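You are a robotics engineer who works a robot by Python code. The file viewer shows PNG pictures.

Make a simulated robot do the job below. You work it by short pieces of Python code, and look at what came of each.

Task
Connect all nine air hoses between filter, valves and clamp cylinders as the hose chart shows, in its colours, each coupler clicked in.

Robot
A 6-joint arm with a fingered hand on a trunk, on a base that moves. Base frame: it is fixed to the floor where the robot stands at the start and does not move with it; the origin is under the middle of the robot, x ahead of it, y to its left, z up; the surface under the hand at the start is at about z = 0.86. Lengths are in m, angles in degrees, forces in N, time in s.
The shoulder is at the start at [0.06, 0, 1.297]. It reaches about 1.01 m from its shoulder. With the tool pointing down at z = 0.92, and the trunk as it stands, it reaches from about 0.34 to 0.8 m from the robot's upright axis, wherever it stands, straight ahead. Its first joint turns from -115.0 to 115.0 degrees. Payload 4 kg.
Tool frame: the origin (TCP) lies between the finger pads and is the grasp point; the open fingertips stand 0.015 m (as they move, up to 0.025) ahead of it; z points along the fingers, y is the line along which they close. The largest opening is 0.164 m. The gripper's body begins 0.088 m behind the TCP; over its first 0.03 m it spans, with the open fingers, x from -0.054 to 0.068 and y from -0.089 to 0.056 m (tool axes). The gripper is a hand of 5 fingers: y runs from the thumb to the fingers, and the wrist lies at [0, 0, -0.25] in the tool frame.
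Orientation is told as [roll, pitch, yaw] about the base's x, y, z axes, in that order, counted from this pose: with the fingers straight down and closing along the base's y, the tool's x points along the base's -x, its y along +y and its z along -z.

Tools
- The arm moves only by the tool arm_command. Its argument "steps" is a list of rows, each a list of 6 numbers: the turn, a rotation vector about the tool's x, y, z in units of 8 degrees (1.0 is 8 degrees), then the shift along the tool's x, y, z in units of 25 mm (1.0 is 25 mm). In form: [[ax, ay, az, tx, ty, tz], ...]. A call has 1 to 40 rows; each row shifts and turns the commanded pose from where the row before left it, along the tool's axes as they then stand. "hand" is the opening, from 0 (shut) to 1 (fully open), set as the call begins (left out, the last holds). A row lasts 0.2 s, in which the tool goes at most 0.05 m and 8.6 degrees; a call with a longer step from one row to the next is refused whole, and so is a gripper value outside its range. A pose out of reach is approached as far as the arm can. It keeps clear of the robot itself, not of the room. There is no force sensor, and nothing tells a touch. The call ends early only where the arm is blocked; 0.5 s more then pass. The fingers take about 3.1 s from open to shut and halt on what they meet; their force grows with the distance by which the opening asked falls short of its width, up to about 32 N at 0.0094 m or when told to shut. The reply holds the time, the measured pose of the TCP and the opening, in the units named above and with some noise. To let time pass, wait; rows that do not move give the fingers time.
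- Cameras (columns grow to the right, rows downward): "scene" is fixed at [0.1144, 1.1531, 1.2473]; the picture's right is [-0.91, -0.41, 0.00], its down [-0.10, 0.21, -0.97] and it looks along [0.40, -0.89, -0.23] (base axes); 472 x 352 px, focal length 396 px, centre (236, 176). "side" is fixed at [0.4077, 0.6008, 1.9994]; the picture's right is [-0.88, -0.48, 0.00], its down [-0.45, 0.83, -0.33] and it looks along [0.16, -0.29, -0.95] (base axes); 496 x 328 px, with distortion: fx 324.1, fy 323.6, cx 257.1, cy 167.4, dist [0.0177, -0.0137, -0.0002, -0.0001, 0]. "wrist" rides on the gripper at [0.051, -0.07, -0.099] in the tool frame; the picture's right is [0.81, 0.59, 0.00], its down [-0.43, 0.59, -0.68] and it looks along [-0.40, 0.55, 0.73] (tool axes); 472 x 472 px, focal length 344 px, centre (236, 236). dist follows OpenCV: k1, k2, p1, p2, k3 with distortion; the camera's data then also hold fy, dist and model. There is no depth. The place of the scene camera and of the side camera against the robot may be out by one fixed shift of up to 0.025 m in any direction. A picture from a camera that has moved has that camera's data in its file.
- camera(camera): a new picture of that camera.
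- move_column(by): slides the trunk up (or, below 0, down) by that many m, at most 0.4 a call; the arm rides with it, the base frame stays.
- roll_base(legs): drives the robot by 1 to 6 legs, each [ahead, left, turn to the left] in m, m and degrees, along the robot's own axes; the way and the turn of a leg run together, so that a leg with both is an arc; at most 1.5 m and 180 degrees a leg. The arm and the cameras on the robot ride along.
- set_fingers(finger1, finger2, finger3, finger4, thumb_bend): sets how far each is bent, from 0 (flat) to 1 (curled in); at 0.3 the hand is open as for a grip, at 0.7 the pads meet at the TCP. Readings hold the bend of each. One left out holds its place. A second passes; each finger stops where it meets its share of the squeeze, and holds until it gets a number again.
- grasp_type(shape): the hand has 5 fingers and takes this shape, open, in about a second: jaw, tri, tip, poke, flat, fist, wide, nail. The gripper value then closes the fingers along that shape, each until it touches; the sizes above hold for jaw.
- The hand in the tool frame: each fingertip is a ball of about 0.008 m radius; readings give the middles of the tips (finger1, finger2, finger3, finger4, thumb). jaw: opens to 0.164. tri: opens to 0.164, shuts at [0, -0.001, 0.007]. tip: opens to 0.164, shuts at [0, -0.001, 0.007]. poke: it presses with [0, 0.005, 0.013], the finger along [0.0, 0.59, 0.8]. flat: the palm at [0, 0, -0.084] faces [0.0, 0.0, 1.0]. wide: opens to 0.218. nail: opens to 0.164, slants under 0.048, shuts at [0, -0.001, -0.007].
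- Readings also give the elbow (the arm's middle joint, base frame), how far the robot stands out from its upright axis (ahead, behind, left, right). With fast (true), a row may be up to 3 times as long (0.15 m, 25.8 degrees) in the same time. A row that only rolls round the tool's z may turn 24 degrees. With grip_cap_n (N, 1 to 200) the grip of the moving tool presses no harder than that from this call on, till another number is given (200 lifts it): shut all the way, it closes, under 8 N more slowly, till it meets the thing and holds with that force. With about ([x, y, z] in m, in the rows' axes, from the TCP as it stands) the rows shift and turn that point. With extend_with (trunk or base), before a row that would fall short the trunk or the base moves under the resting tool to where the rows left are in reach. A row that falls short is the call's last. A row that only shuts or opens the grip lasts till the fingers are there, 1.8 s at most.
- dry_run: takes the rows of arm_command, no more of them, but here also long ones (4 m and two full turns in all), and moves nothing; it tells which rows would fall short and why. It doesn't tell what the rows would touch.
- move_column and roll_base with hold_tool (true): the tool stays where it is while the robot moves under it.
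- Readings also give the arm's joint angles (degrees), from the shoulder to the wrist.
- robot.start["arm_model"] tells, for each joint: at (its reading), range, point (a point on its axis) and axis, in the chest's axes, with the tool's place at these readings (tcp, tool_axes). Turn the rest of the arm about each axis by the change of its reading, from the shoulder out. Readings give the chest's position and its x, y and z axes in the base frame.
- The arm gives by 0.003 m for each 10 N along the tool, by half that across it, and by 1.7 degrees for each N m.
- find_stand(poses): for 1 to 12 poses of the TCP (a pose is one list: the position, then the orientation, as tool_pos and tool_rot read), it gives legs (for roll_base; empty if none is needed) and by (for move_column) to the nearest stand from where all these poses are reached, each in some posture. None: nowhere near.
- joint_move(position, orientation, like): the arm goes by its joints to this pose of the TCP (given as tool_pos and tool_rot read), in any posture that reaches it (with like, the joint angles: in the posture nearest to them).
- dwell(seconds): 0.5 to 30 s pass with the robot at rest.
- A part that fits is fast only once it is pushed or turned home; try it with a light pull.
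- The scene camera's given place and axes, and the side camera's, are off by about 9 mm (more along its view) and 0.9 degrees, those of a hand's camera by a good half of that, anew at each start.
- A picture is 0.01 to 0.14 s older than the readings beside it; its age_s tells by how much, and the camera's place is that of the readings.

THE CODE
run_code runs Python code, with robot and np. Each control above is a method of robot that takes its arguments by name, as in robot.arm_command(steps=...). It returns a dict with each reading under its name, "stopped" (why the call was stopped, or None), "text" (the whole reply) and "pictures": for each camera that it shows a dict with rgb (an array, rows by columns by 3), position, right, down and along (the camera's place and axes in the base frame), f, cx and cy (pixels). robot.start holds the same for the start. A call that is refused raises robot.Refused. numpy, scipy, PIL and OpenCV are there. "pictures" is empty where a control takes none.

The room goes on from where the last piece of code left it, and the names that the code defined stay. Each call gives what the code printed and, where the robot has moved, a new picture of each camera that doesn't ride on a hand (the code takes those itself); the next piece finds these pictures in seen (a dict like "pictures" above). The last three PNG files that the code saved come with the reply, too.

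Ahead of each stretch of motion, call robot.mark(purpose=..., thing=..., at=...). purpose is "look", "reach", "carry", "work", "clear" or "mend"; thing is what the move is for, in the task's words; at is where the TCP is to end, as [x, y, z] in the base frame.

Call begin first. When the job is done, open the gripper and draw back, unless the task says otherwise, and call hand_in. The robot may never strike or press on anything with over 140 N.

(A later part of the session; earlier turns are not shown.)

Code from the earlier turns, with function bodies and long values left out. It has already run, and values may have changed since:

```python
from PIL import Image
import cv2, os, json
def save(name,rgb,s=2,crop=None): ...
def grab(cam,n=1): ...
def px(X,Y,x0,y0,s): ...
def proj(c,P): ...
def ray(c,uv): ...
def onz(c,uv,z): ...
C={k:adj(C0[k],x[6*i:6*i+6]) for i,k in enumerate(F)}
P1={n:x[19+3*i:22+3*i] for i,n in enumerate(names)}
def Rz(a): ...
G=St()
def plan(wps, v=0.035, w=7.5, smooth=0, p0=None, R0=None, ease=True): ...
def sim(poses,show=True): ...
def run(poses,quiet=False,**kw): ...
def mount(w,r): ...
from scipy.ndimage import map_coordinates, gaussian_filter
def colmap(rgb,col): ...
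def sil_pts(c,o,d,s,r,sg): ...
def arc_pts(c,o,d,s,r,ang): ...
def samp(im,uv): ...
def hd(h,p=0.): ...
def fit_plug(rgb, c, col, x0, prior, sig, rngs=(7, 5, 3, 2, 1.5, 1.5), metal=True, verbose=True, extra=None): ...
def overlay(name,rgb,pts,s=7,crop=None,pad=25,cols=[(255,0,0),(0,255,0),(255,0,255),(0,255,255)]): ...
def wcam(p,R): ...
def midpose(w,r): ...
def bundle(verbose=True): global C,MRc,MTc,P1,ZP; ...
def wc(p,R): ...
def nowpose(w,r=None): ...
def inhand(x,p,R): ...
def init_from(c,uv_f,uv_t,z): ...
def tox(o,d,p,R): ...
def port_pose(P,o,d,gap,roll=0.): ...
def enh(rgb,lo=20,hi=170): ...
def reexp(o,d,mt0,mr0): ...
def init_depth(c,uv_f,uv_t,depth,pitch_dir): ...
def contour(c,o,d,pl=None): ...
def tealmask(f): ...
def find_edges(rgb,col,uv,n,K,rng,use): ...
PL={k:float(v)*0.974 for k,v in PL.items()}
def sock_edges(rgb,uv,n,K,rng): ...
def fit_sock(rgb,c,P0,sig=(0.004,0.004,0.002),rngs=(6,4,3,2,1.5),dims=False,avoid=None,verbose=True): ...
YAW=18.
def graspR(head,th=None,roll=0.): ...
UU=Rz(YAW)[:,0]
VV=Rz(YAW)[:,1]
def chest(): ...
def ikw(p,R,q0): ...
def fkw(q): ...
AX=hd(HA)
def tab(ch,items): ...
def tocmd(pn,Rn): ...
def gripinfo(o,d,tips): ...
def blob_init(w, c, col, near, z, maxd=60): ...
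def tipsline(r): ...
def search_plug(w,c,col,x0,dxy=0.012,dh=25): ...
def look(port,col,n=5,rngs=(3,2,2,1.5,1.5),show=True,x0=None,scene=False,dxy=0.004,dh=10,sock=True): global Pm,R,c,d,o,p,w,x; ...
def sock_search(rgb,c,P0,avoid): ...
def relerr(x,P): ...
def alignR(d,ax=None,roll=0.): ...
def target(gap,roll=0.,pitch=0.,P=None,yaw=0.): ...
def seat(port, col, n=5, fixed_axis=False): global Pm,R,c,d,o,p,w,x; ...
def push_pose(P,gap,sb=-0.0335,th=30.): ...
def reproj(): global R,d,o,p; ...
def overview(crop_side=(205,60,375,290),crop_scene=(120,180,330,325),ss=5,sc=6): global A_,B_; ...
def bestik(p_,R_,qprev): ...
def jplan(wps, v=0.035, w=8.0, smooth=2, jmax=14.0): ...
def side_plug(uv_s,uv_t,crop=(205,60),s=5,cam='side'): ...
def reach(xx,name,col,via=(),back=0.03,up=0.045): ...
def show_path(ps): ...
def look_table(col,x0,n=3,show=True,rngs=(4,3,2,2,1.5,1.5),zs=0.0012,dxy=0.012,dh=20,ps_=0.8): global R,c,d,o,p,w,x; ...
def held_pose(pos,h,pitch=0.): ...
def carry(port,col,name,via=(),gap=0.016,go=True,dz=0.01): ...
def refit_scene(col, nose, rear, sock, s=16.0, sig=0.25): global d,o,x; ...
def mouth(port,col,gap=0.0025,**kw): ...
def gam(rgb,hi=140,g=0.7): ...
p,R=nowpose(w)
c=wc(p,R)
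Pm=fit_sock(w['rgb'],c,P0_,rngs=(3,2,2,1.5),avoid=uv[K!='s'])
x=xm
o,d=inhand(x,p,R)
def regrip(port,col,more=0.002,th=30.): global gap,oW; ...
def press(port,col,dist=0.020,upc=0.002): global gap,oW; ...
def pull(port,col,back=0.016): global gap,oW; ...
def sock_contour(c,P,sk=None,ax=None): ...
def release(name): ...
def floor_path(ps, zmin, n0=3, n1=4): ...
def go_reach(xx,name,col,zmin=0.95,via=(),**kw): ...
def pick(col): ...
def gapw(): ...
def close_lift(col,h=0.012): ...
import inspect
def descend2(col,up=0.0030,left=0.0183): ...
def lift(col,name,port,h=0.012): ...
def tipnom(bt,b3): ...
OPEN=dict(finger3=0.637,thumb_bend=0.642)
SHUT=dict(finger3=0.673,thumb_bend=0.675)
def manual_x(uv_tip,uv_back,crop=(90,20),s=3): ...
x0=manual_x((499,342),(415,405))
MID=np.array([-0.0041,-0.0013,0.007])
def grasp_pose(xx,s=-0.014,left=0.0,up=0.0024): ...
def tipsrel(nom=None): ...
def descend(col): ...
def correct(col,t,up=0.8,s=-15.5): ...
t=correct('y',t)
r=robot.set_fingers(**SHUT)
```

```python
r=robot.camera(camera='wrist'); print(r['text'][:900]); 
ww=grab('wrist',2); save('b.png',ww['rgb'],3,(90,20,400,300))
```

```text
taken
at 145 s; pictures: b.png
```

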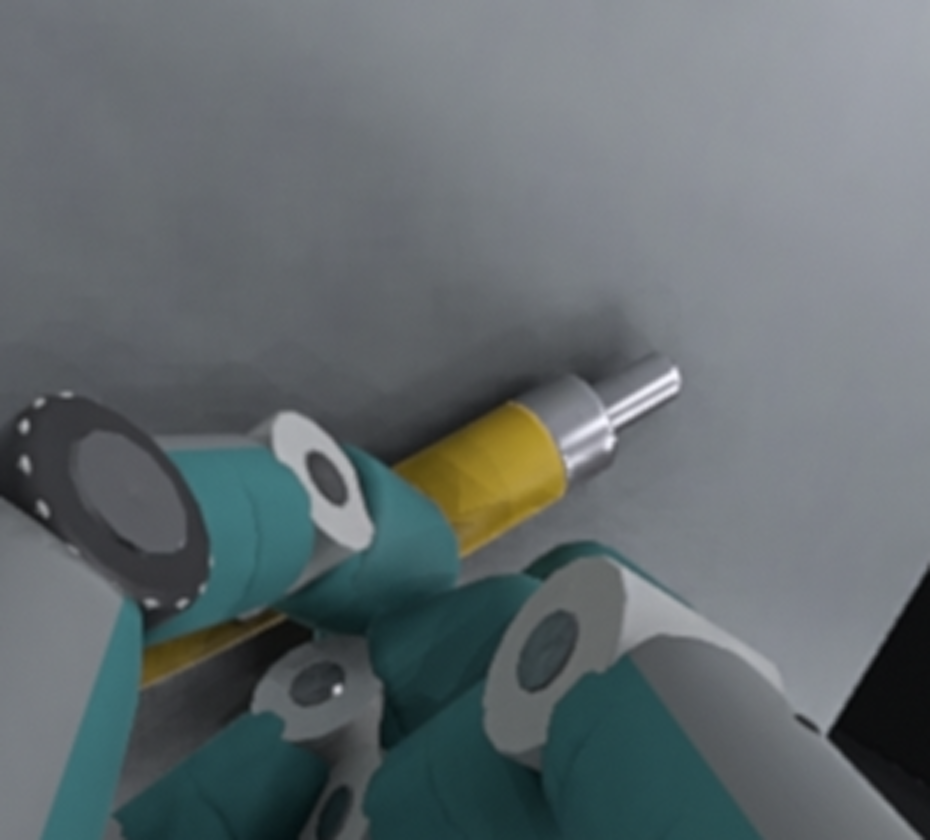

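```python
r=robot.dwell(seconds=0.5); G.last=r; tipsline(r); print(r['text'][:600])
print(robot.start.keys()); print({k:v for k,v in robot.start.items() if k in('bend','fingertips','gripper_width','shape')})
```

```text
t 146.1 bend [1.0, 0.64, 0.7, 0.84, 0.68] f2 [12.  16.1  5.7] f3 [-9.4  4.8  5.3] th [ 0.1 -6.3 -1.2] f3-th 16.0
clock: 146.1
tool_pos: [0.4587, 0.0814, 0.8788]
tool_rot: [11.5, 30.9, 78.4]
gripper_width: 0.037
shape: fingers
bend: [1.0, 0.64, 0.7, 0.84, 0.68]
fingertips: [[-0.0207, 0.0069, -0.0461], [0.012, 0.0161, 0.0057], [-0.0094, 0.0048, 0.0053], [0.0124, 0.0042, -0.016], [0.0001, -0.0063, -0.0012]]
joint angles: [-22.3, 37.0, 0.0, 107.3, -19.8, 64.8, -129.8]
elbow: [0.2866, 0.0904, 1.3969]
trunk travel left (down, up): [-0.665, 0.325]
robot x, y, heading: [-0.0002, 0.0016, -0.1]
stands out: [0.598, 0.308, 0.308, 0.308]
chest position: [0.001, 0.0005, 1.1374]
chest axes: [[1.0, 0.0, -0.0014], [0.0, 
dict_keys(['stopped', 'text', 'clock', 'tool_pos', 'tool_rot', 'gripper_width', 'shape', 'bend', 'fingertips', 'joint angles', 'elbow', 'trunk travel left (down, up)', 'robot x, y, heading', 'stands out', 'chest position', 'chest axes', 'pictures', 'arm_model'])
{'gripper_width': 0.1639, 'shape': 'jaw', 'bend': [0.3, 0.3, 0.3, 0.3, 0.3], 'fingertips': [[0.0851, -0.0281, 0.0073], [0.0529, 0.0731, 0.0073], [-0.0531, 0.0727, 0.0065], [-0.0849, -0.0283, 0.0069], [-0.0001, -0.0893, 0.007]]}
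at 146 s; pictures: scene, side
```

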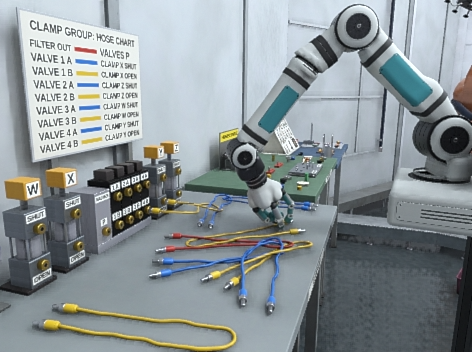

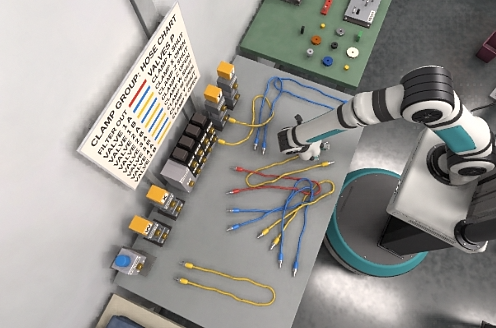

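```python
robot.mark(purpose='mend',thing='yellow hose coupler for Z OPEN',at=[0.454,0.070,0.879])
r=robot.set_fingers(**OPEN); G.last=r; tipsline(r)
r=run([(G.p+[0,0,0.002],G.R),(G.p+[0,0,0.004],G.R),(G.p+[0,0,0.004],G.R)]); tipsline(r)
w=grab('wrist',1); p,R=nowpose(w); c=wc(p,R)
x0=manual_x((672,368),(575,420)); print(x0)
look_table('y',x0,dxy=0.008,dh=15); print(tipsrel(OPEN).round(1)); print(x.round(4))
```

```text
t 147.5 bend [1.0, 0.64, 0.63, 0.84, 0.65] f2 [12.  16.1  5.7] f3 [-12.2  17.3   6.5] th [ -0.8 -11.5   0.1] f3-th 31.6
t 148.7 stopped None pos [0.4589, 0.0831, 0.8808] err mm [-0.   1.9 -2.6] deg [ 0.1  0.2 -0.5] q [-22.4, 36.6, 0.0, 107.5, -19.8, 65.1, -129.9]
t 148.7 bend [1.0, 0.64, 0.62, 0.84, 0.63] f2 [12.  16.1  5.7] f3 [-14.1  19.6   6.7] th [  0.  -19.1   5.3] f3-th 41.2
[4.43746777e-01 5.66431484e-02 8.68547898e-01 2.31979272e+02
 0.00000000e+00]
off [ 0.   2.1 -2. ] fit [0.4344 0.0643 0.8686] [249.1  -0. ] {'s': (0, None), 'f': (0, None), 'h': (0, None), 'c': (1, -0.01), 'n': (0, None), 'e': (2, -0.0), 't': (0, None)} sd [1.31 0.63 1.16 9.61 0.8 ]
a.png crop (90, 20, 400, 300) s 3
[[-32.5  -2.7   3.1]
 [-24.   34.9   3.4]]
[ 4.344000e-01  6.430000e-02  8.686000e-01  2.491442e+02 -0.000000e+00]
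at 149 s; pictures: scene, side, a.png
```

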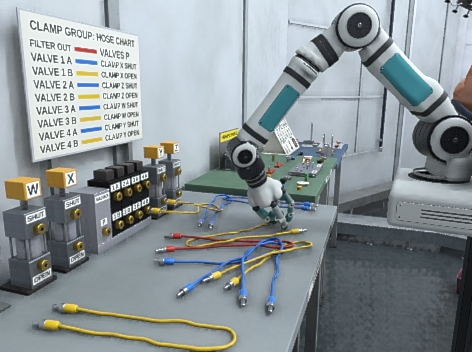

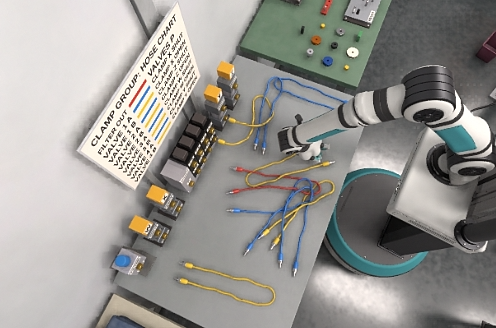

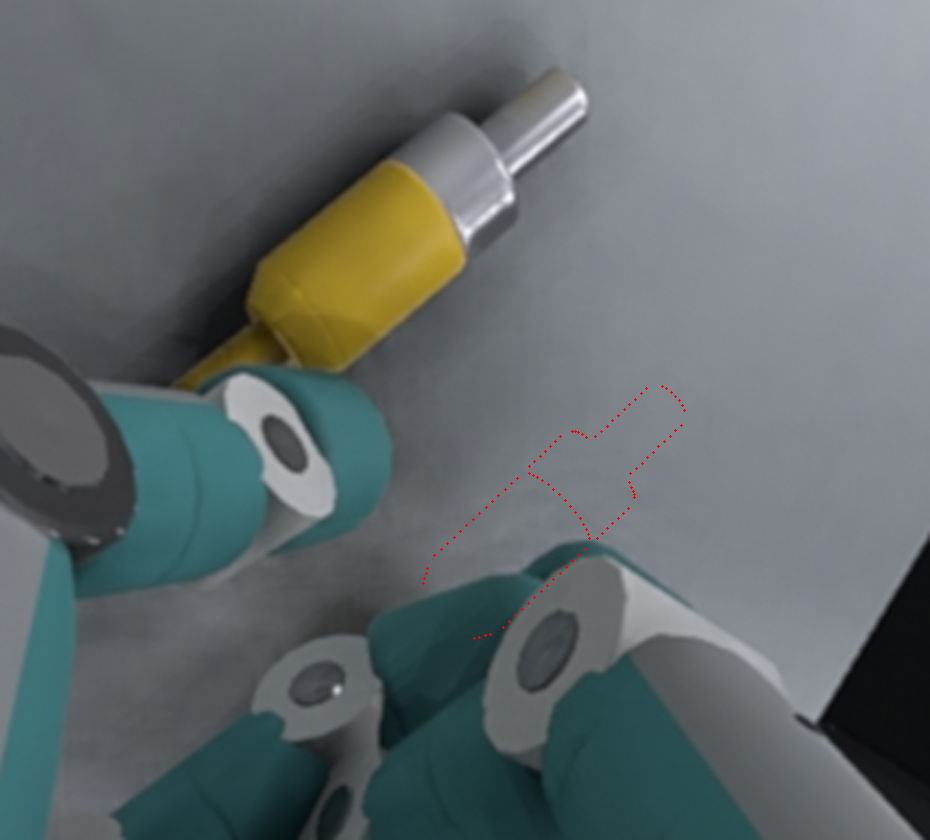

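```python
x0=manual_x((575,85),(430,205)); print(x0)
look_table('y',x0,dxy=0.004,dh=10); print(tipsrel(OPEN).round(1)); print(x.round(4))
SG=-0.0110
def grasp_pose(xx,s=None,left=0.0,up=0.0018):
    s=SG if s is None else s
    h=xx[3]; Rg=graspR(h); lf=np.cross([0,0,1.],hd(h))
    return xx[:3]+s*hd(h)+left*lf+[0,0,up]-Rg@MID,Rg
xx=x.copy(); xx[2]=0.5*(x[2]+ZP); pg,Rg=tocmd(*grasp_pose(xx)); print(pg,G.p)
robot.mark(purpose='mend',thing='yellow hose coupler for Z OPEN',at=[float(v) for v in pg])
r=run(plan([(G.p+[0,0,0.016],G.R,0.010),(pg+[0,0,0.019],Rg,0.014),(pg+[0,0,0.012],Rg,0.007)],smooth=1)); tipsline(r)
look_table('y',x,dxy=0.004,dh=5); print(tipsrel(OPEN).round(1))
```

```text
[4.77625681e-01 4.22971689e-02 8.68547898e-01 2.46874501e+02
 0.00000000e+00]
off [ 0.   2.1 -2. ] fit [0.4778 0.0437 0.8688] [246.9  -0.3] {'s': (28, -0.07), 'f': (15, 0.04), 'h': (4, 0.13), 'c': (13, -0.02), 'n': (18, 0.17), 'e': (7, -0.01), 't': (7, 0.08)} sd [0.15 0.07 0.25 0.13 0.29]
a.png crop (90, 20, 400, 300) s 3
[[-34.3 -51.9   3. ]
 [-27.3 -14.    3.3]]
[ 4.77800e-01  4.37000e-02  8.68800e-01  2.46922e+02 -3.21200e-01]
[0.48218877 0.05187036 0.88072799] [0.45890182 0.08124696 0.88335136]
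t 150.6 stopped None pos [0.4836, 0.0527, 0.8904] err mm [ 1.4  0.8 -2.3] deg [ 0.1  0.  -0.3] q [-20.4, 35.0, 0.0, 108.4, -26.2, 63.0, -137.0]
t 150.6 bend [1.0, 0.64, 0.63, 0.84, 0.64] f2 [12.  16.1  5.7] f3 [-12.7  18.3   7.1] th [ -0.1 -20.2   5.8] f3-th 40.5
off [ 1.1  1.6 -2.2] fit [0.4789 0.0431 0.8694] [246.8  -0. ] {'s': (14, -0.01), 'f': (12, 0.04), 'h': (4, 0.06), 'c': (12, -0.15), 'n': (19, -0.14), 'e': (6, -0.03), 't': (6, 0.12)} sd [0.4  0.08 0.48 0.36 0.42]
a.png crop (90, 20, 400, 300) s 3
[[-13.1 -19.6  11.6]
 [-12.7  18.9  12. ]]
at 151 s; pictures: scene, side, a.png
```

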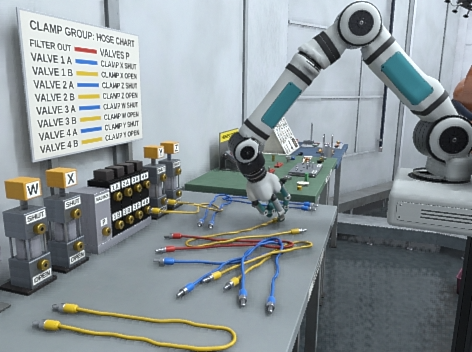

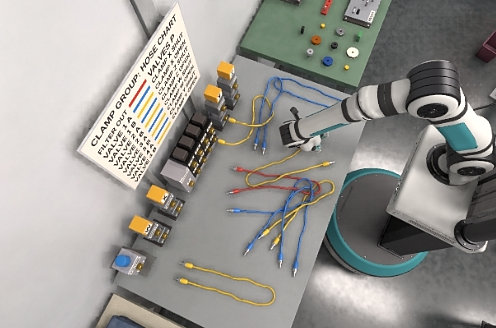

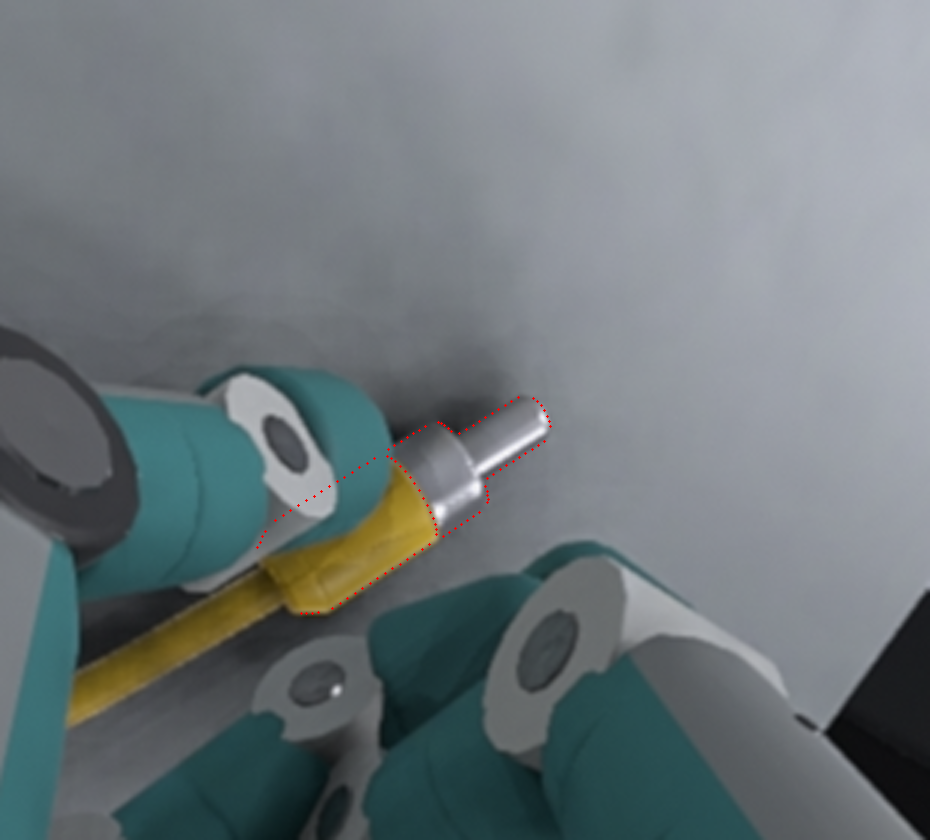

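```python
def descend(col,up=0.5):
    # relative move from the last wrist measurement: open tips to the height of the coupler's axis
    pg,Rg=tocmd(*grasp_pose(x,up=(up+1.2)*1e-3))
    wps=[(pg,Rg,0.005)]
    if G.p[2]-pg[2]>0.014: wps=[(pg+[0,0,0.013],Rg,0.012)]+wps
    r=run(plan(wps,smooth=1))
    look_table(col,x,dxy=0.004,dh=5,zs=0.0008); t=tipsrel(OPEN); print('nom f3',t[0].round(1),'th',t[1].round(1)); return t
def close_lift(col,name,port,h=0.02):
    r=robot.set_fingers(**SHUT); G.last=r; tipsline(r)
    robot.mark(purpose='carry',thing=name,at=[float(v) for v in P1[port]-AX*0.03+[0,0,0.01]])
    r=run([(G.p+[0,0,h*k],G.R) for k in (0.15,0.45,0.8,1.0)],quiet=True); tipsline(r)
t=descend('y'); m=t.mean(0)
if abs(m[1])<2.6 and abs(m[0]+13)<2.5 and -1<m[2]<1.9:
    close_lift('y','yellow hose coupler to Z OPEN','ZO')
    ims=[grab('wrist',1)['rgb'] for i in range(8)]
    save('b.png',np.vstack([np.hstack([i_[100:260,150:330] for i_ in ims[k:k+4]]) for k in (0,4)]),2)
```

```text
t 151.7 stopped None pos [0.484, 0.0533, 0.88] err mm [ 1.8  1.5 -1.5] deg [ 0.  -0.1 -0.1] q [-20.4, 36.4, 0.0, 108.2, -26.5, 62.0, -136.3]
off [ 1.2  1.3 -1.5] fit [0.479  0.0424 0.8695] [246.8   0.3] {'s': (8, -0.2), 'f': (15, -0.0), 'h': (4, 0.17), 'c': (14, -0.16), 'n': (20, -0.21), 'e': (9, -0.03), 't': (7, 0.02)} sd [0.31 0.08 0.4  0.26 0.4 ]
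a.png crop (90, 20, 400, 300) s 3
nom f3 [-13.4 -19.7   0.8] th [-12.9  18.9   1.2]
t 153.0 bend [1.0, 0.64, 0.66, 0.84, 0.7] f2 [12.  16.1  5.7] f3 [-8.4 13.8  6.5] th [ -0.3 -10.2   3.4] f3-th 25.5
t 154.1 bend [1.0, 0.64, 0.68, 0.84, 0.7] f2 [12.  16.1  5.7] f3 [-9.6 10.6  5.8] th [ -0.2 -15.5   4.3] f3-th 27.8
at 154 s; pictures: scene, side, a.png, b.png
```

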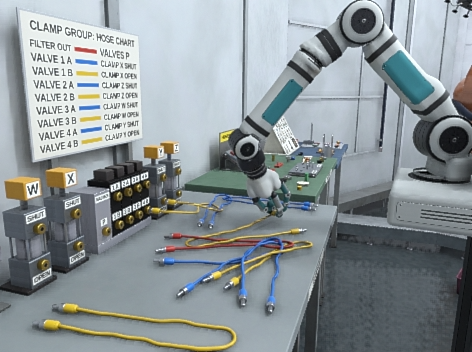

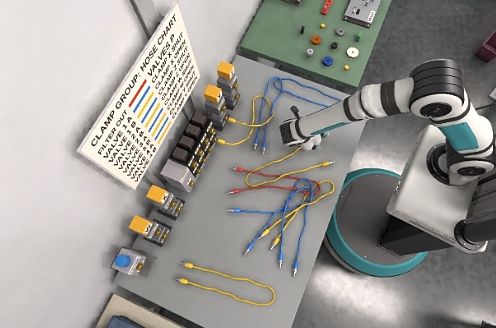

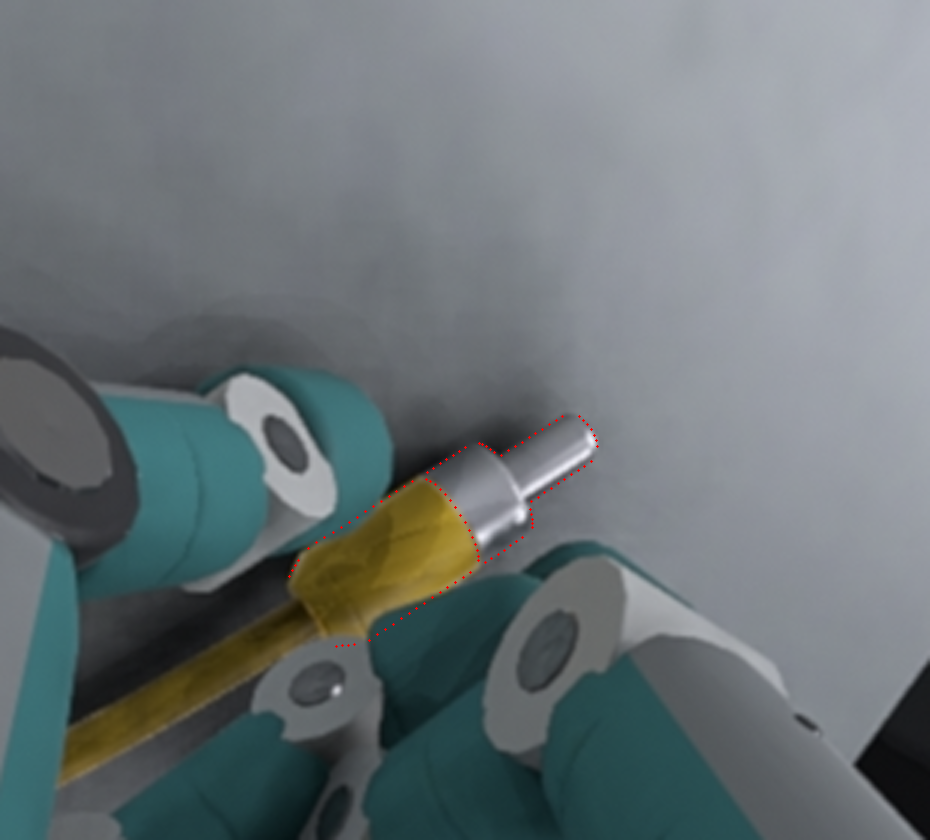

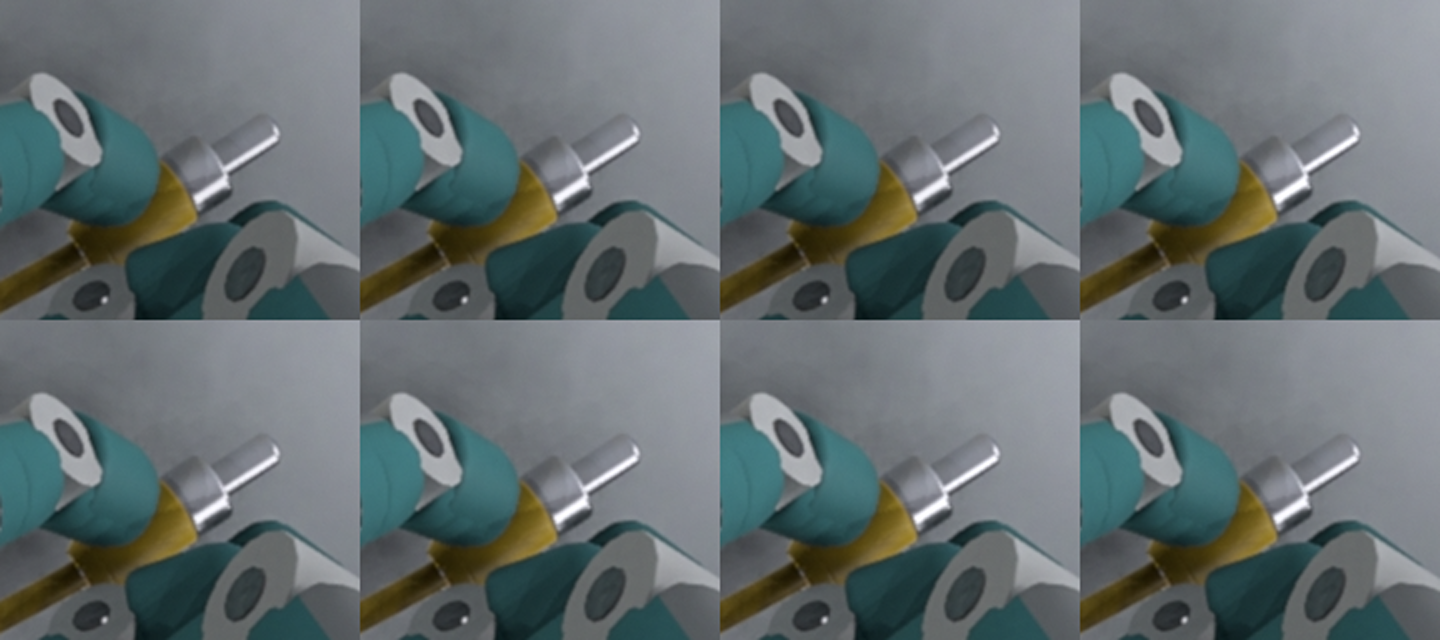

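```python
look(None,'y',dxy=0.005,dh=15)
ps=carry('ZO','y','yellow hose coupler to Z OPEN',via=[([0.50,0.03,0.93],215),([0.58,0.03,0.955],120),([0.67,0.035,0.955],40)],go=True)
```

```text
fit [0.4701 0.0411 0.8789] [-106.2    9.1] {'s': (6, -0.53), 'f': (15, -0.15), 'h': (4, 0.2), 'c': (9, -0.06), 'n': (11, 0.18), 'e': (9, 0.4), 't': (5, -0.36)} sd [0.67 0.13 0.68 0.75 0.7 ]
inhand [-0.3  8.1 26. ] tilt 23.8 yaw 6.8
f2 s 4.3 left -4.3 up 24.3 (24.7); f3 s -16.0 left -3.3 up 15.3 (15.6); th s -12.6 left 24.2 up 17.0 (29.5); 
rows 36 qmin [ -20.   25.   86.  -25.   28. -137.] qmax [  7.  41. 108.  26.  71.  83.]  zmin 0.904 zmax 0.976
[[ 4.84000e-01  5.00000e-02  9.04000e-01 -1.15163e+02]
 [ 5.00000e-01  3.80000e-02  9.30000e-01 -1.37208e+02]
 [ 5.17000e-01  2.90000e-02  9.53000e-01 -1.59786e+02]
 [ 5.28000e-01  2.90000e-02  9.55000e-01  1.76473e+02]
 [ 5.43000e-01  2.70000e-02  9.61000e-01  1.52892e+02]
 [ 5.63000e-01  2.20000e-02  9.70000e-01  1.29218e+02]
 [ 5.86000e-01  1.90000e-02  9.75000e-01  1.05164e+02]
 [ 6.11000e-01  2.60000e-02  9.70000e-01  8.13430e+01]
 [ 6.34000e-01  3.20000e-02  9.71000e-01  5.75370e+01]
 [ 6.57000e-01  3.50000e-02  9.75000e-01  3.35310e+01]
 [ 7.02000e-01  4.10000e-02  9.55000e-01  1.25230e+01]
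 [ 7.50000e-01  5.40000e-02  9.40000e-01 -1.18700e+00]]
t 161.6 stopped None pos [0.7639, 0.0541, 0.9348] err mm [ 1.4 -1.2  0.1] deg [0.1 0.2 0.1] q [-5.3, 40.7, 0.0, 86.8, -5.2, 29.2, 82.4]
t 161.6 bend [1.0, 0.64, 0.67, 0.84, 0.69] f2 [12.  16.1  5.7] f3 [-8.1 11.2  6.6] th [  0.2 -12.2   4.3] f3-th 24.9
fit [0.7754 0.0474 0.9105] [3.7 0.4] {'s': (1, -0.04), 'f': (0, None), 'h': (0, None), 'c': (1, 0.01), 'n': (0, None), 'e': (0, None), 't': (2, 0.0)} sd [1.49 2.33 3.74 5.12 5.49]
inhand [-0.8  7.6 26. ] tilt 23.1 yaw 4.8
f2 s 5.3 left -4.6 up 24.5 (24.9); f3 s -13.4 left -4.6 up 15.6 (16.2); th s -11.6 left 20.2 up 17.9 (27.0); 
sock [0.8157 0.0499 0.9094] d [ 0.2 -0.2 -0.5] {'o': (12, -0.08), 'r': (13, -0.19), 'd': (21, 0.09)} sd [0.16 0.19 0.29]
  vs map [-0.2 -2.1 -0.5]
tip-sock along,left,up mm [-16.4   0.7   1.3] yaw -1.8 pitch 0.4
at 162 s; pictures: scene, side, a.png
```

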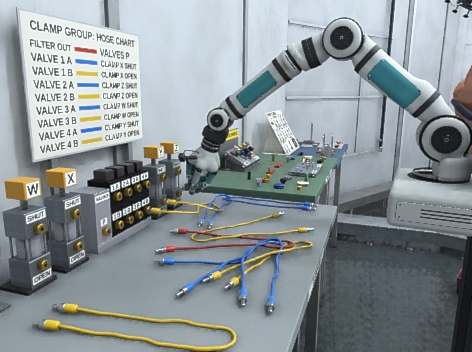

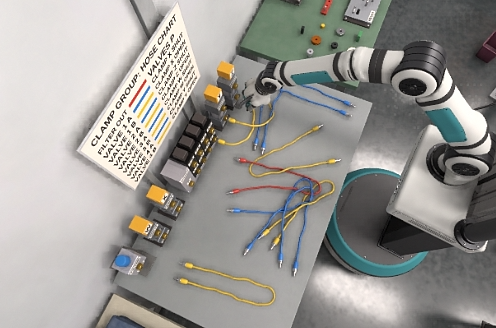

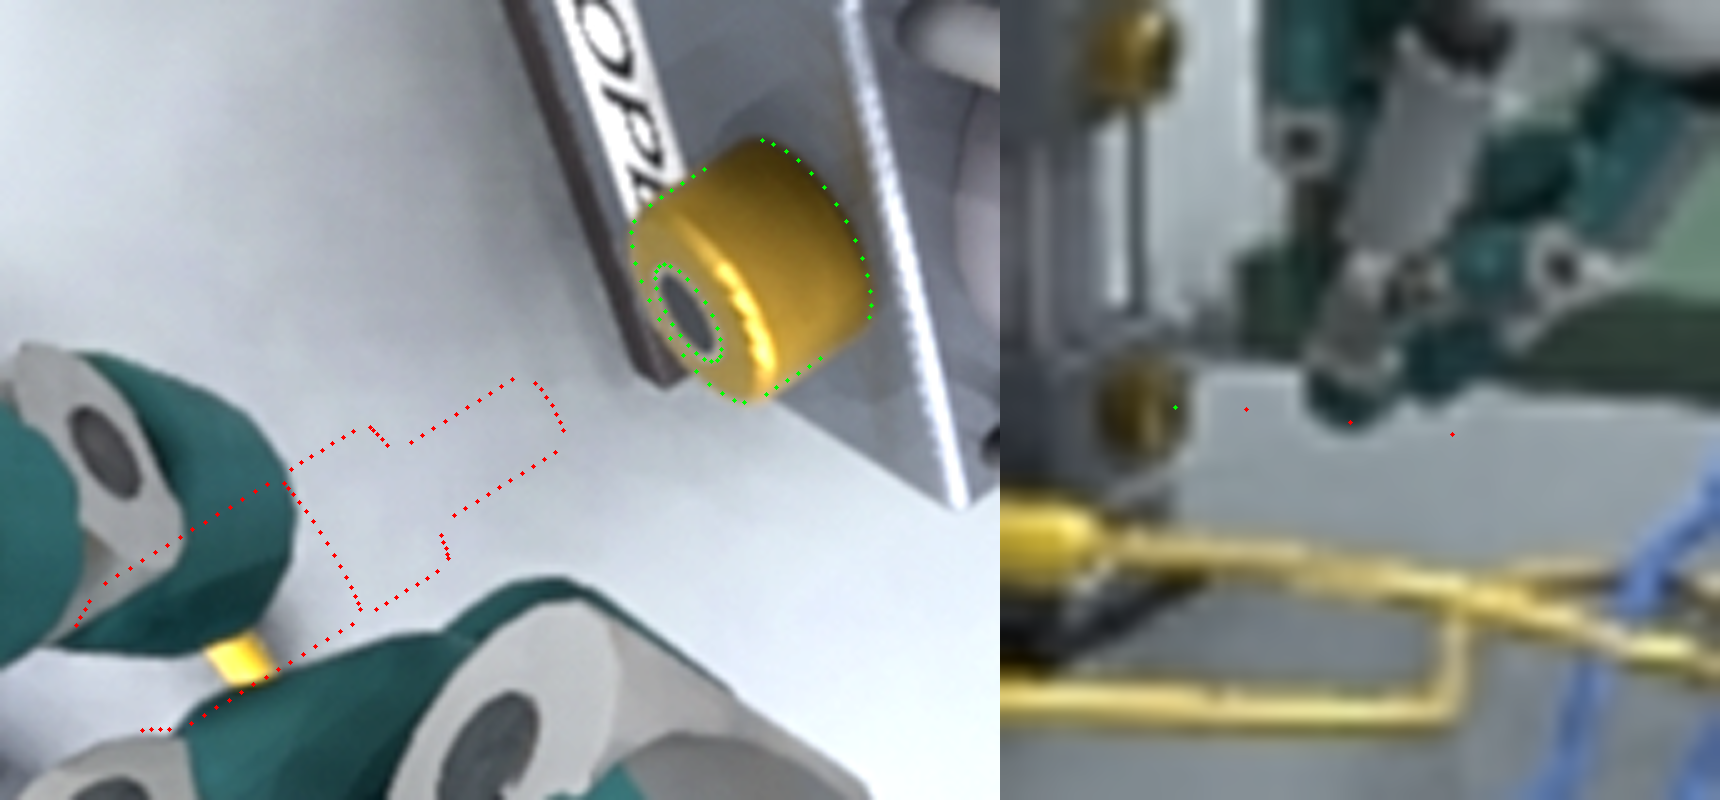

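```python
overview()
```

```text
scene crop (120, 180, 330, 325) 6 side crop (205, 60, 375, 290) 5
at 162 s; pictures: sc.png, sd.png
```

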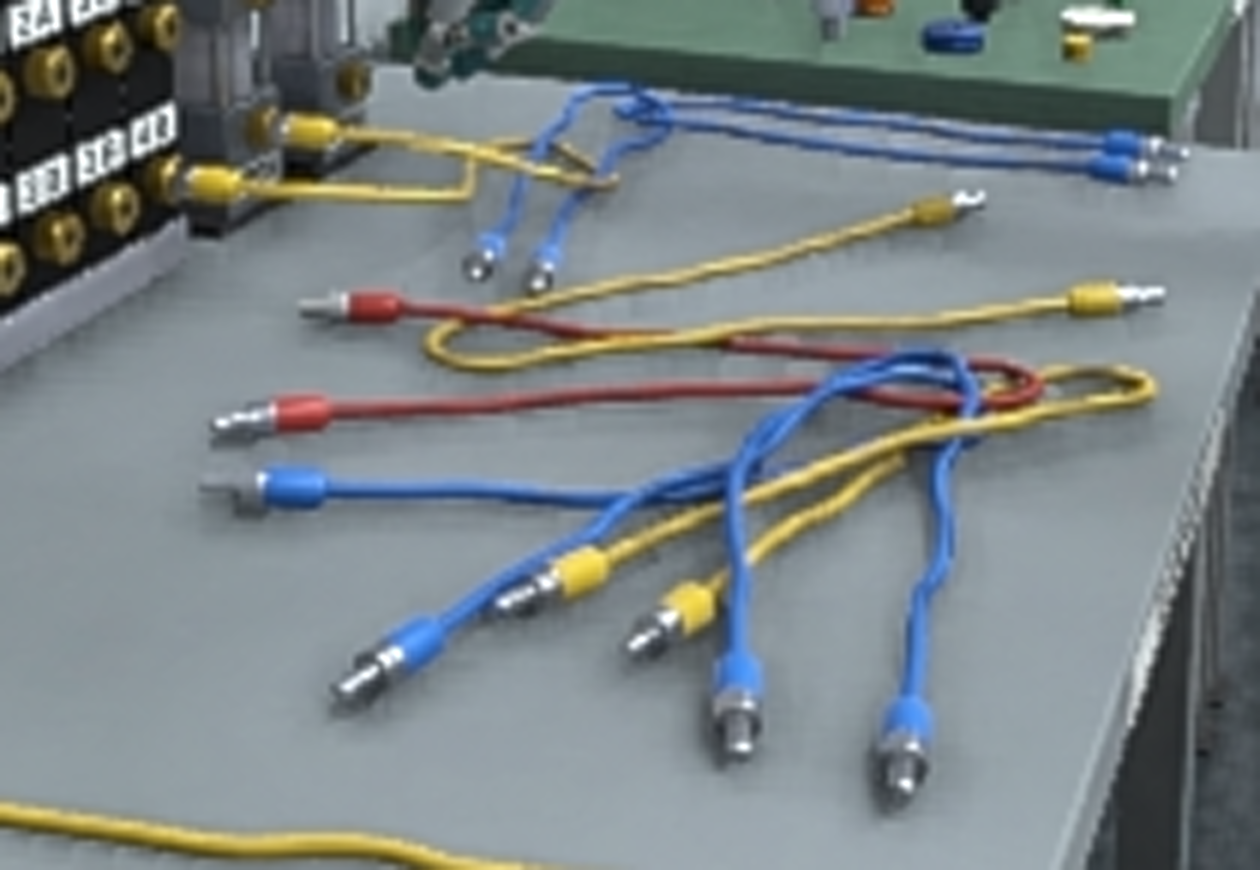

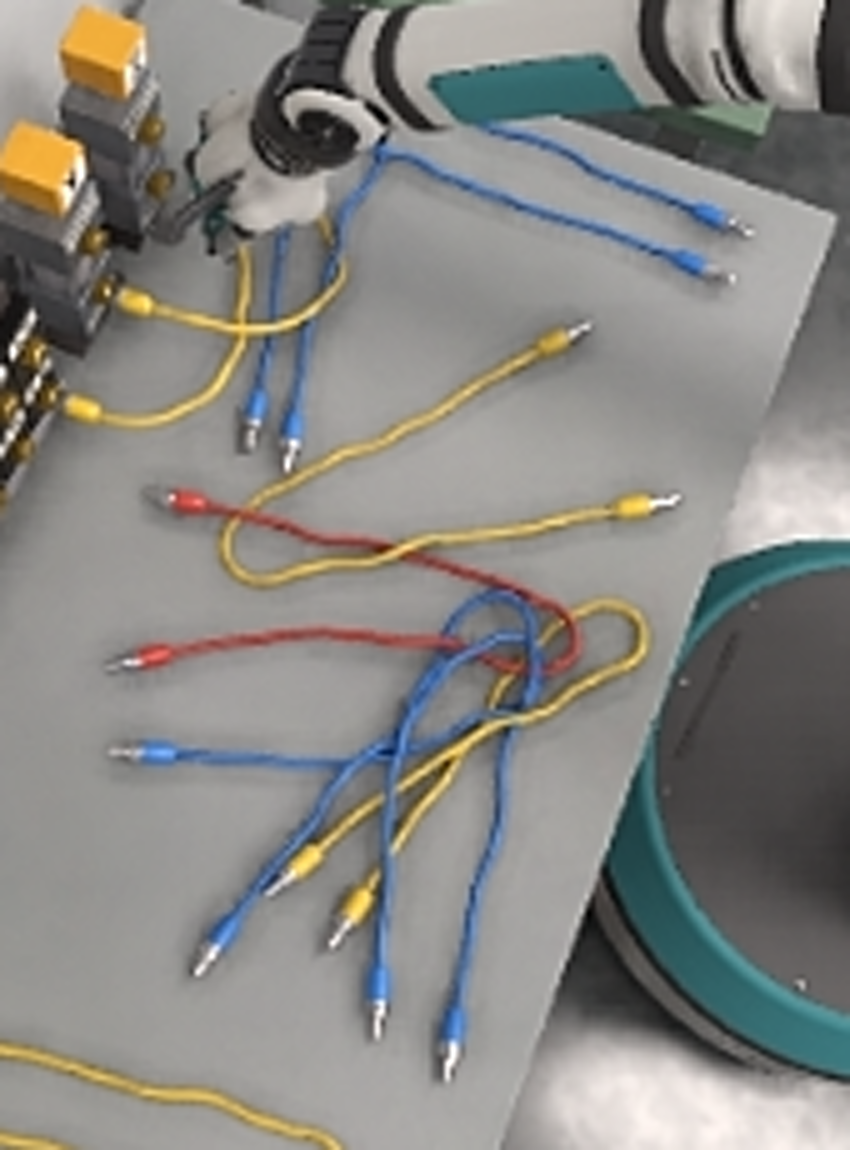

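```python
TH=32.
xx=side_plug((553,343),(590,324))
robot.mark(purpose='mend',thing='yellow hose coupler for Z OPEN (slipped out)',at=[float(v) for v in grasp_pose(xx)[0]])
r=robot.set_fingers(**OPEN); G.last=r; tipsline(r)
def reach(xx,name,col,via=(),back=0.03,up=0.045,purpose='reach',hover=0.020):
    pg,Rg=grasp_pose(xx); pre=pg+[0,0,hover]-hd(xx[3])*0.010
    robot.mark(purpose=purpose,thing=name,at=[float(v) for v in pg])
    wps=[(G.p-AX*back*0.6+[0,0,up*0.55],G.R,0.015,'L'),(G.p-AX*back*1.5+[0,0,up],G.R,0.025,'L')] if back else []
    wps=wps+list(via)+[(pre+[0,0,0.035]-hd(xx[3])*0.01,Rg),(pre,Rg,0.015,'L')]
    ps=jplan(wps); G.ps=ps
    return ps
go_reach(xx,'yellow hose coupler for Z OPEN (slipped out)','y',purpose='mend',up=0.02); print(tipsrel(OPEN).round(1))
```

```text
plug [ 4.932000e-01 -5.000000e-04  8.685000e-01 -1.223595e+02  0.000000e+00] L 0.033
t 162.9 bend [1.0, 0.64, 0.63, 0.84, 0.64] f2 [12.  16.1  5.7] f3 [-12.4  18.    6.6] th [  0.  -19.9   5.3] f3-th 39.9
rows 38 qmin [ -15.   33.   87.  -24.   28. -137.] qmax [ -5.  40. 103.  -6.  69.  83.]  zmin 0.899 zmax 0.952
rows 38 min [ -15.   30.    0.   87.  -24.   28. -137.] max [ -5.  40.   0. 103.  -6.  70.  83.] end [ -14.   37.    0.  103.  -24.   66. -137.] err 0.0 maxstep 7.2
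t 170.8 stopped None pos [0.5055, 0.0178, 0.8969] err mm [ 1.   0.5 -1.7] deg [-0.  -0.  -0.1] q [-14.1, 36.7, 0.0, 103.7, -23.6, 65.8, -136.6]
t 170.8 bend [1.0, 0.64, 0.63, 0.84, 0.64] f2 [12.  16.1  5.7] f3 [-12.4  18.    6.6] th [  0.5 -20.    7.2] f3-th 40.1
off [ 0.2  0.7 -1.3] fit [4.936e-01 1.000e-04 8.689e-01] [-1.213e+02 -1.000e-01] {'s': (17, -0.18), 'f': (15, 0.04), 'h': (4, 0.17), 'c': (14, 0.1), 'n': (19, -0.15), 'e': (10, 0.03), 't': (7, 0.18)} sd [0.37 0.05 0.46 0.31 0.4 ]
a.png crop (90, 20, 400, 300) s 3
[[-23.5 -19.3  18.8]
 [-22.3  19.2  19.2]]
at 171 s; pictures: scene, side, a.png
```

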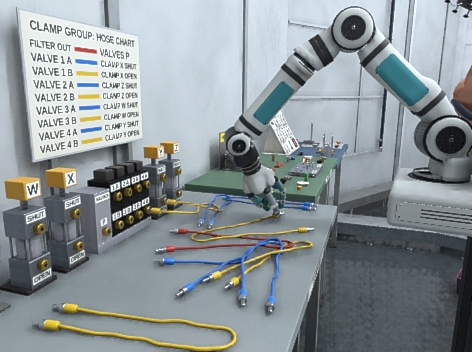

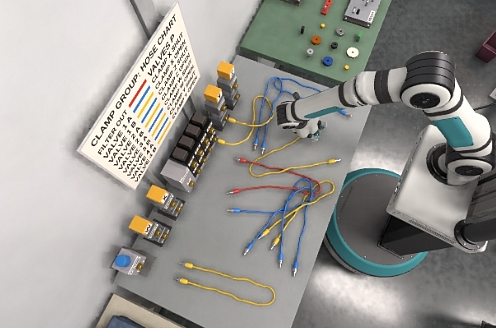

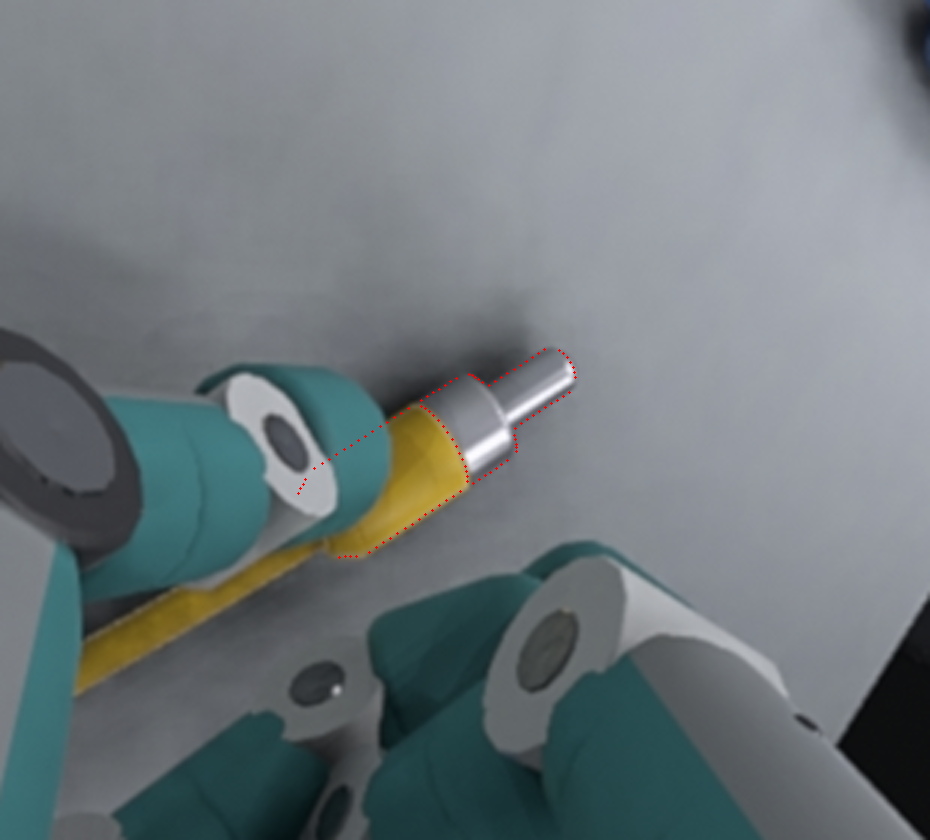

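```python
SHUT=dict(finger3=0.71,thumb_bend=0.665)
def descend(col,up=0.4):
    pg,Rg=tocmd(*grasp_pose(x,up=(up+1.2)*1e-3))
    r=run(plan([(pg+[0,0,0.009]-hd(x[3])*0.001,Rg,0.009),(pg,Rg,0.005)],smooth=1))
    look_table(col,x,dxy=0.004,dh=5,zs=0.0008); t=tipsrel(OPEN); print('nom f3',t[0].round(1),'th',t[1].round(1)); return t
def look_hand(col,n=2,show=True):
    o0=np.array([0.0055,0.001,0.0135]); d0=Rz(YAW-8)@np.array([np.cos(0.53),0,np.sin(0.53)])
    ww=grab('wrist',1); pp,RR=nowpose(ww)
    look(None,col,n=n,x0=tox(o0,d0,pp,RR),dxy=0.008,dh=20,show=show)
def pick(col,name,port,h=0.025):
    t=descend(col); m=t.mean(0)
    if not(abs(m[1])<2.6 and abs(m[0]+13)<2.8 and -1.2<m[2]<1.6):
        t=correct(col,t,up=0.4,s=-13); m=t.mean(0)
    close_lift(col,name,port,h); look_hand(col)
pick('y','yellow hose coupler to Z OPEN','ZO')
```

```text
t 172.1 stopped None pos [0.4997, 0.0093, 0.8789] err mm [ 0.6  0.5 -1.1] deg [-0.3 -0.2 -0.1] q [-13.5, 38.0, 0.0, 105.0, -25.0, 63.1, -136.3]
off [ 0.5  0.7 -1.5] fit [4.926e-01 1.000e-04 8.679e-01] [-121.2    0.6] {'s': (6, -0.26), 'f': (15, 0.01), 'h': (4, 0.19), 'c': (14, 0.18), 'n': (20, -0.12), 'e': (10, 0.13), 't': (7, -0.0)} sd [0.31 0.04 0.4  0.26 0.42]
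a.png crop (90, 20, 400, 300) s 3
nom f3 [-13.7 -18.5   1. ] th [-13.   20.1   1.5]
t 173.3 bend [1.0, 0.64, 0.67, 0.84, 0.66] f2 [12.  16.1  5.7] f3 [-7.5 12.   6.8] th [  0.  -15.6   4.7] f3-th 28.7
t 174.6 bend [1.0, 0.64, 0.66, 0.84, 0.68] f2 [12.  16.1  5.7] f3 [-8.5 11.8  7.6] th [  0.4 -12.7  -0.3] f3-th 27.2
fit [0.4849 0.0036 0.8942] [-117.2    6.3] {'s': (1, 0.08), 'f': (9, -0.01), 'h': (0, None), 'c': (8, -0.28), 'n': (9, 0.09), 'e': (8, 0.04), 't': (0, None)} sd [1.31 0.13 1.51 1.19 1.48]
inhand [ 3.3 10.1 15.4] tilt 25.8 yaw 4.2
f2 s 4.7 left -3.4 up 13.1 (13.6); f3 s -13.4 left -4.3 up 2.4 (4.9); th s -14.1 left 21.8 up 9.9 (24.0);
at 175 s; pictures: scene, side, a.png
```

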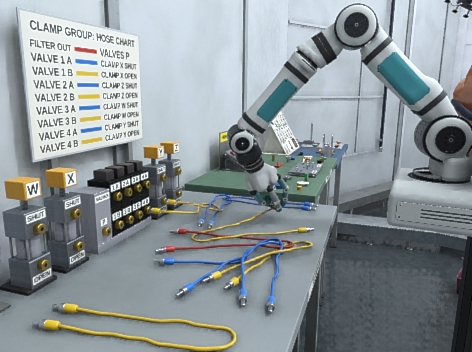

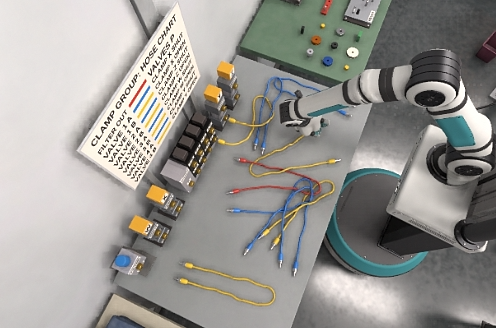

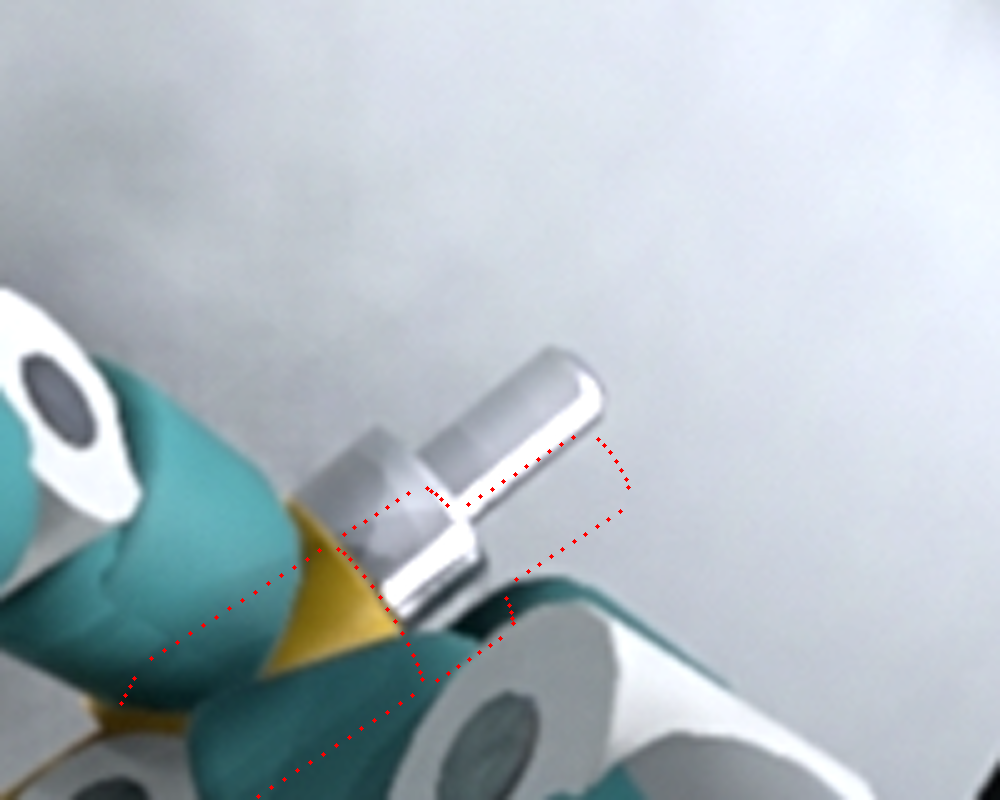

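```python
def search_hand(w,c,col,x0,sh=14,dyaw=20,dp=16):
    f=w['rgb'].astype(np.float32); L=np.log(np.minimum(f,200)+15); L=np.stack([gaussian_filter(L[...,k],0.7) for k in range(3)],-1)
    gy,gx=np.gradient(L,axis=(0,1)); tl=cv2.dilate(tealmask(f).astype(np.uint8),np.ones((3,3)))>0
    Jxx=(gx*gx).mean(-1)*~tl; Jyy=(gy*gy).mean(-1)*~tl; Jxy=(gx*gy).mean(-1)*~tl
    cm=((colmap(w['rgb'],col)>22)&~tealmask(f)).astype(np.float32)
    g=np.arange(-sh,sh+.1,1.); S=np.stack(np.meshgrid(g,g),-1).reshape(-1,2); best=(-1e9,)
    for dh in np.arange(-dyaw,dyaw+.1,4):
        for dpi in np.arange(-dp,dp+.1,8):
            uv,n,K=contour(c,x0[:3],hd(x0[3]+dh,x0[4]+dpi)); i=np.isin(K,list('ntcef')); uv,n,K=uv[i],n[i],K[i]
            Q=uv[None]+S[:,None]; a,b,e=samp(Jxx,Q),samp(Jyy,Q),samp(Jxy,Q)
            gn=np.sqrt(np.maximum(0,a*n[:,0]**2+b*n[:,1]**2+2*e*n[:,0]*n[:,1])); gt=np.sqrt(np.maximum(0,a*n[:,1]**2+b*n[:,0]**2-2*e*n[:,0]*n[:,1]))
            sc=(np.sqrt(np.clip(gn-gt,0,0.08)/0.08)*np.where(K=='t',2,1)).sum(1)
            j=K=='f'; sc+=1.0*(samp(cm,Q[:,j]-2.5*n[j])-samp(cm,Q[:,j]+2.5*n[j])).sum(1)
            sc-=0.01*abs(dh)+0.02*abs(dpi); k=np.argmax(sc)
            if sc[k]>best[0]: best=(sc[k],dh,dpi,S[k])
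    u=proj(c,x0[:3])[0]+best[3]; v=ray(c,u); v=v/np.linalg.norm(v)
    return np.r_[c['t']+v*np.linalg.norm(x0[:3]-c['t']),x0[3]+best[1],x0[4]+best[2]]
def look(port,col,n=4,rngs=(2,2,1.5,1.5),show=True,x0=None,scene=False,dxy=0.004,dh=10,sock=True,tipc=True):
    global w,p,R,c,x,o,d,Pm
    w=grab('wrist',n); p,R=nowpose(w); c=wc(p,R)
    if x0 is None: x0=tox(o,d,p,R)
    x1=search_hand(w,c,col,x0,sh=max(6,int(dxy*2200)),dyaw=max(8,4*round(dh/4)),dp=16 if dh>12 else 8) if dxy else x0
    T=np.array(G.last['fingertips'])[[2,4]]@R.T+p
    def extra(y):
        dd=hd(*y[3:]); v=T-y[:3]; r_=np.linalg.norm(v-np.outer(v@dd,dd),axis=1)
        return np.array([(r_[0]-r_[1])/0.0016,(r_.mean()-0.0136)/0.001])*tipc
    x=fit_plug(w['rgb'],c,col,x1,x1,np.array([.01,.01,.01,10,8]),rngs=rngs,extra=extra)
    o,d=inhand(x,p,R); print('inhand',(o*1e3).round(1),'tilt %.1f yaw %.1f'%(np.degrees(np.arctan2(d[2],d@UU)),np.degrees(np.arcsin(-d@VV)))); gripinfo(o,d,G.last['fingertips'])
    uv,_,K=contour(c,x[:3],hd(*x[3:])); pts=[uv]
    if port:
        if sock:
            P0_=sock_search(w['rgb'],c,P1[port],uv[K!='s']); Pm=fit_sock(w['rgb'],c,P0_,rngs=(3,2,2,1.5),avoid=uv[K!='s']); print('  vs map',((Pm-P1[port])*1e3).round(1))
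        relerr(x,Pm); pts.append(sock_contour(c,Pm)[0])
    if show:
        hi=max(140,np.percentile(w['rgb'][80:240,180:360],97)); im=overlay(None,enh(w['rgb'],5,hi),pts,s=5,crop=(195,105,375,255))
        if scene and port:
            a=grab('scene',6); u=proj(C['scene'],Pm)[0].astype(int); axp=x[:3]+np.outer([PL['s_rear'],0,PL['s_tip']],hd(*x[3:]))
            i2=overlay(None,a['rgb'],[proj(C['scene'],axp),proj(C['scene'],Pm)],s=15,crop=(max(0,u[0]-10),u[1]-25,max(0,u[0]-10)+45,u[1]+25))
            im=np.hstack([im,i2])
        Image.fromarray(im).save('a.png')
look_hand('y')
```

```text
fit [0.4936 0.0012 0.8978] [-110.5    5.4] {'s': (0, None), 'f': (14, -0.1), 'h': (0, None), 'c': (14, 0.31), 'n': (20, 0.05), 'e': (10, 0.68), 't': (7, -0.29)} sd [0.41 0.06 0.48 0.49 0.66]
inhand [ 5.8  1.8 11.1] tilt 26.6 yaw 10.9
f2 s 4.5 left -12.8 up 9.5 (15.9); f3 s -13.4 left -11.6 up -1.5 (11.7); th s -11.2 left 14.5 up 5.9 (15.6);
at 175 s; pictures: a.png
```

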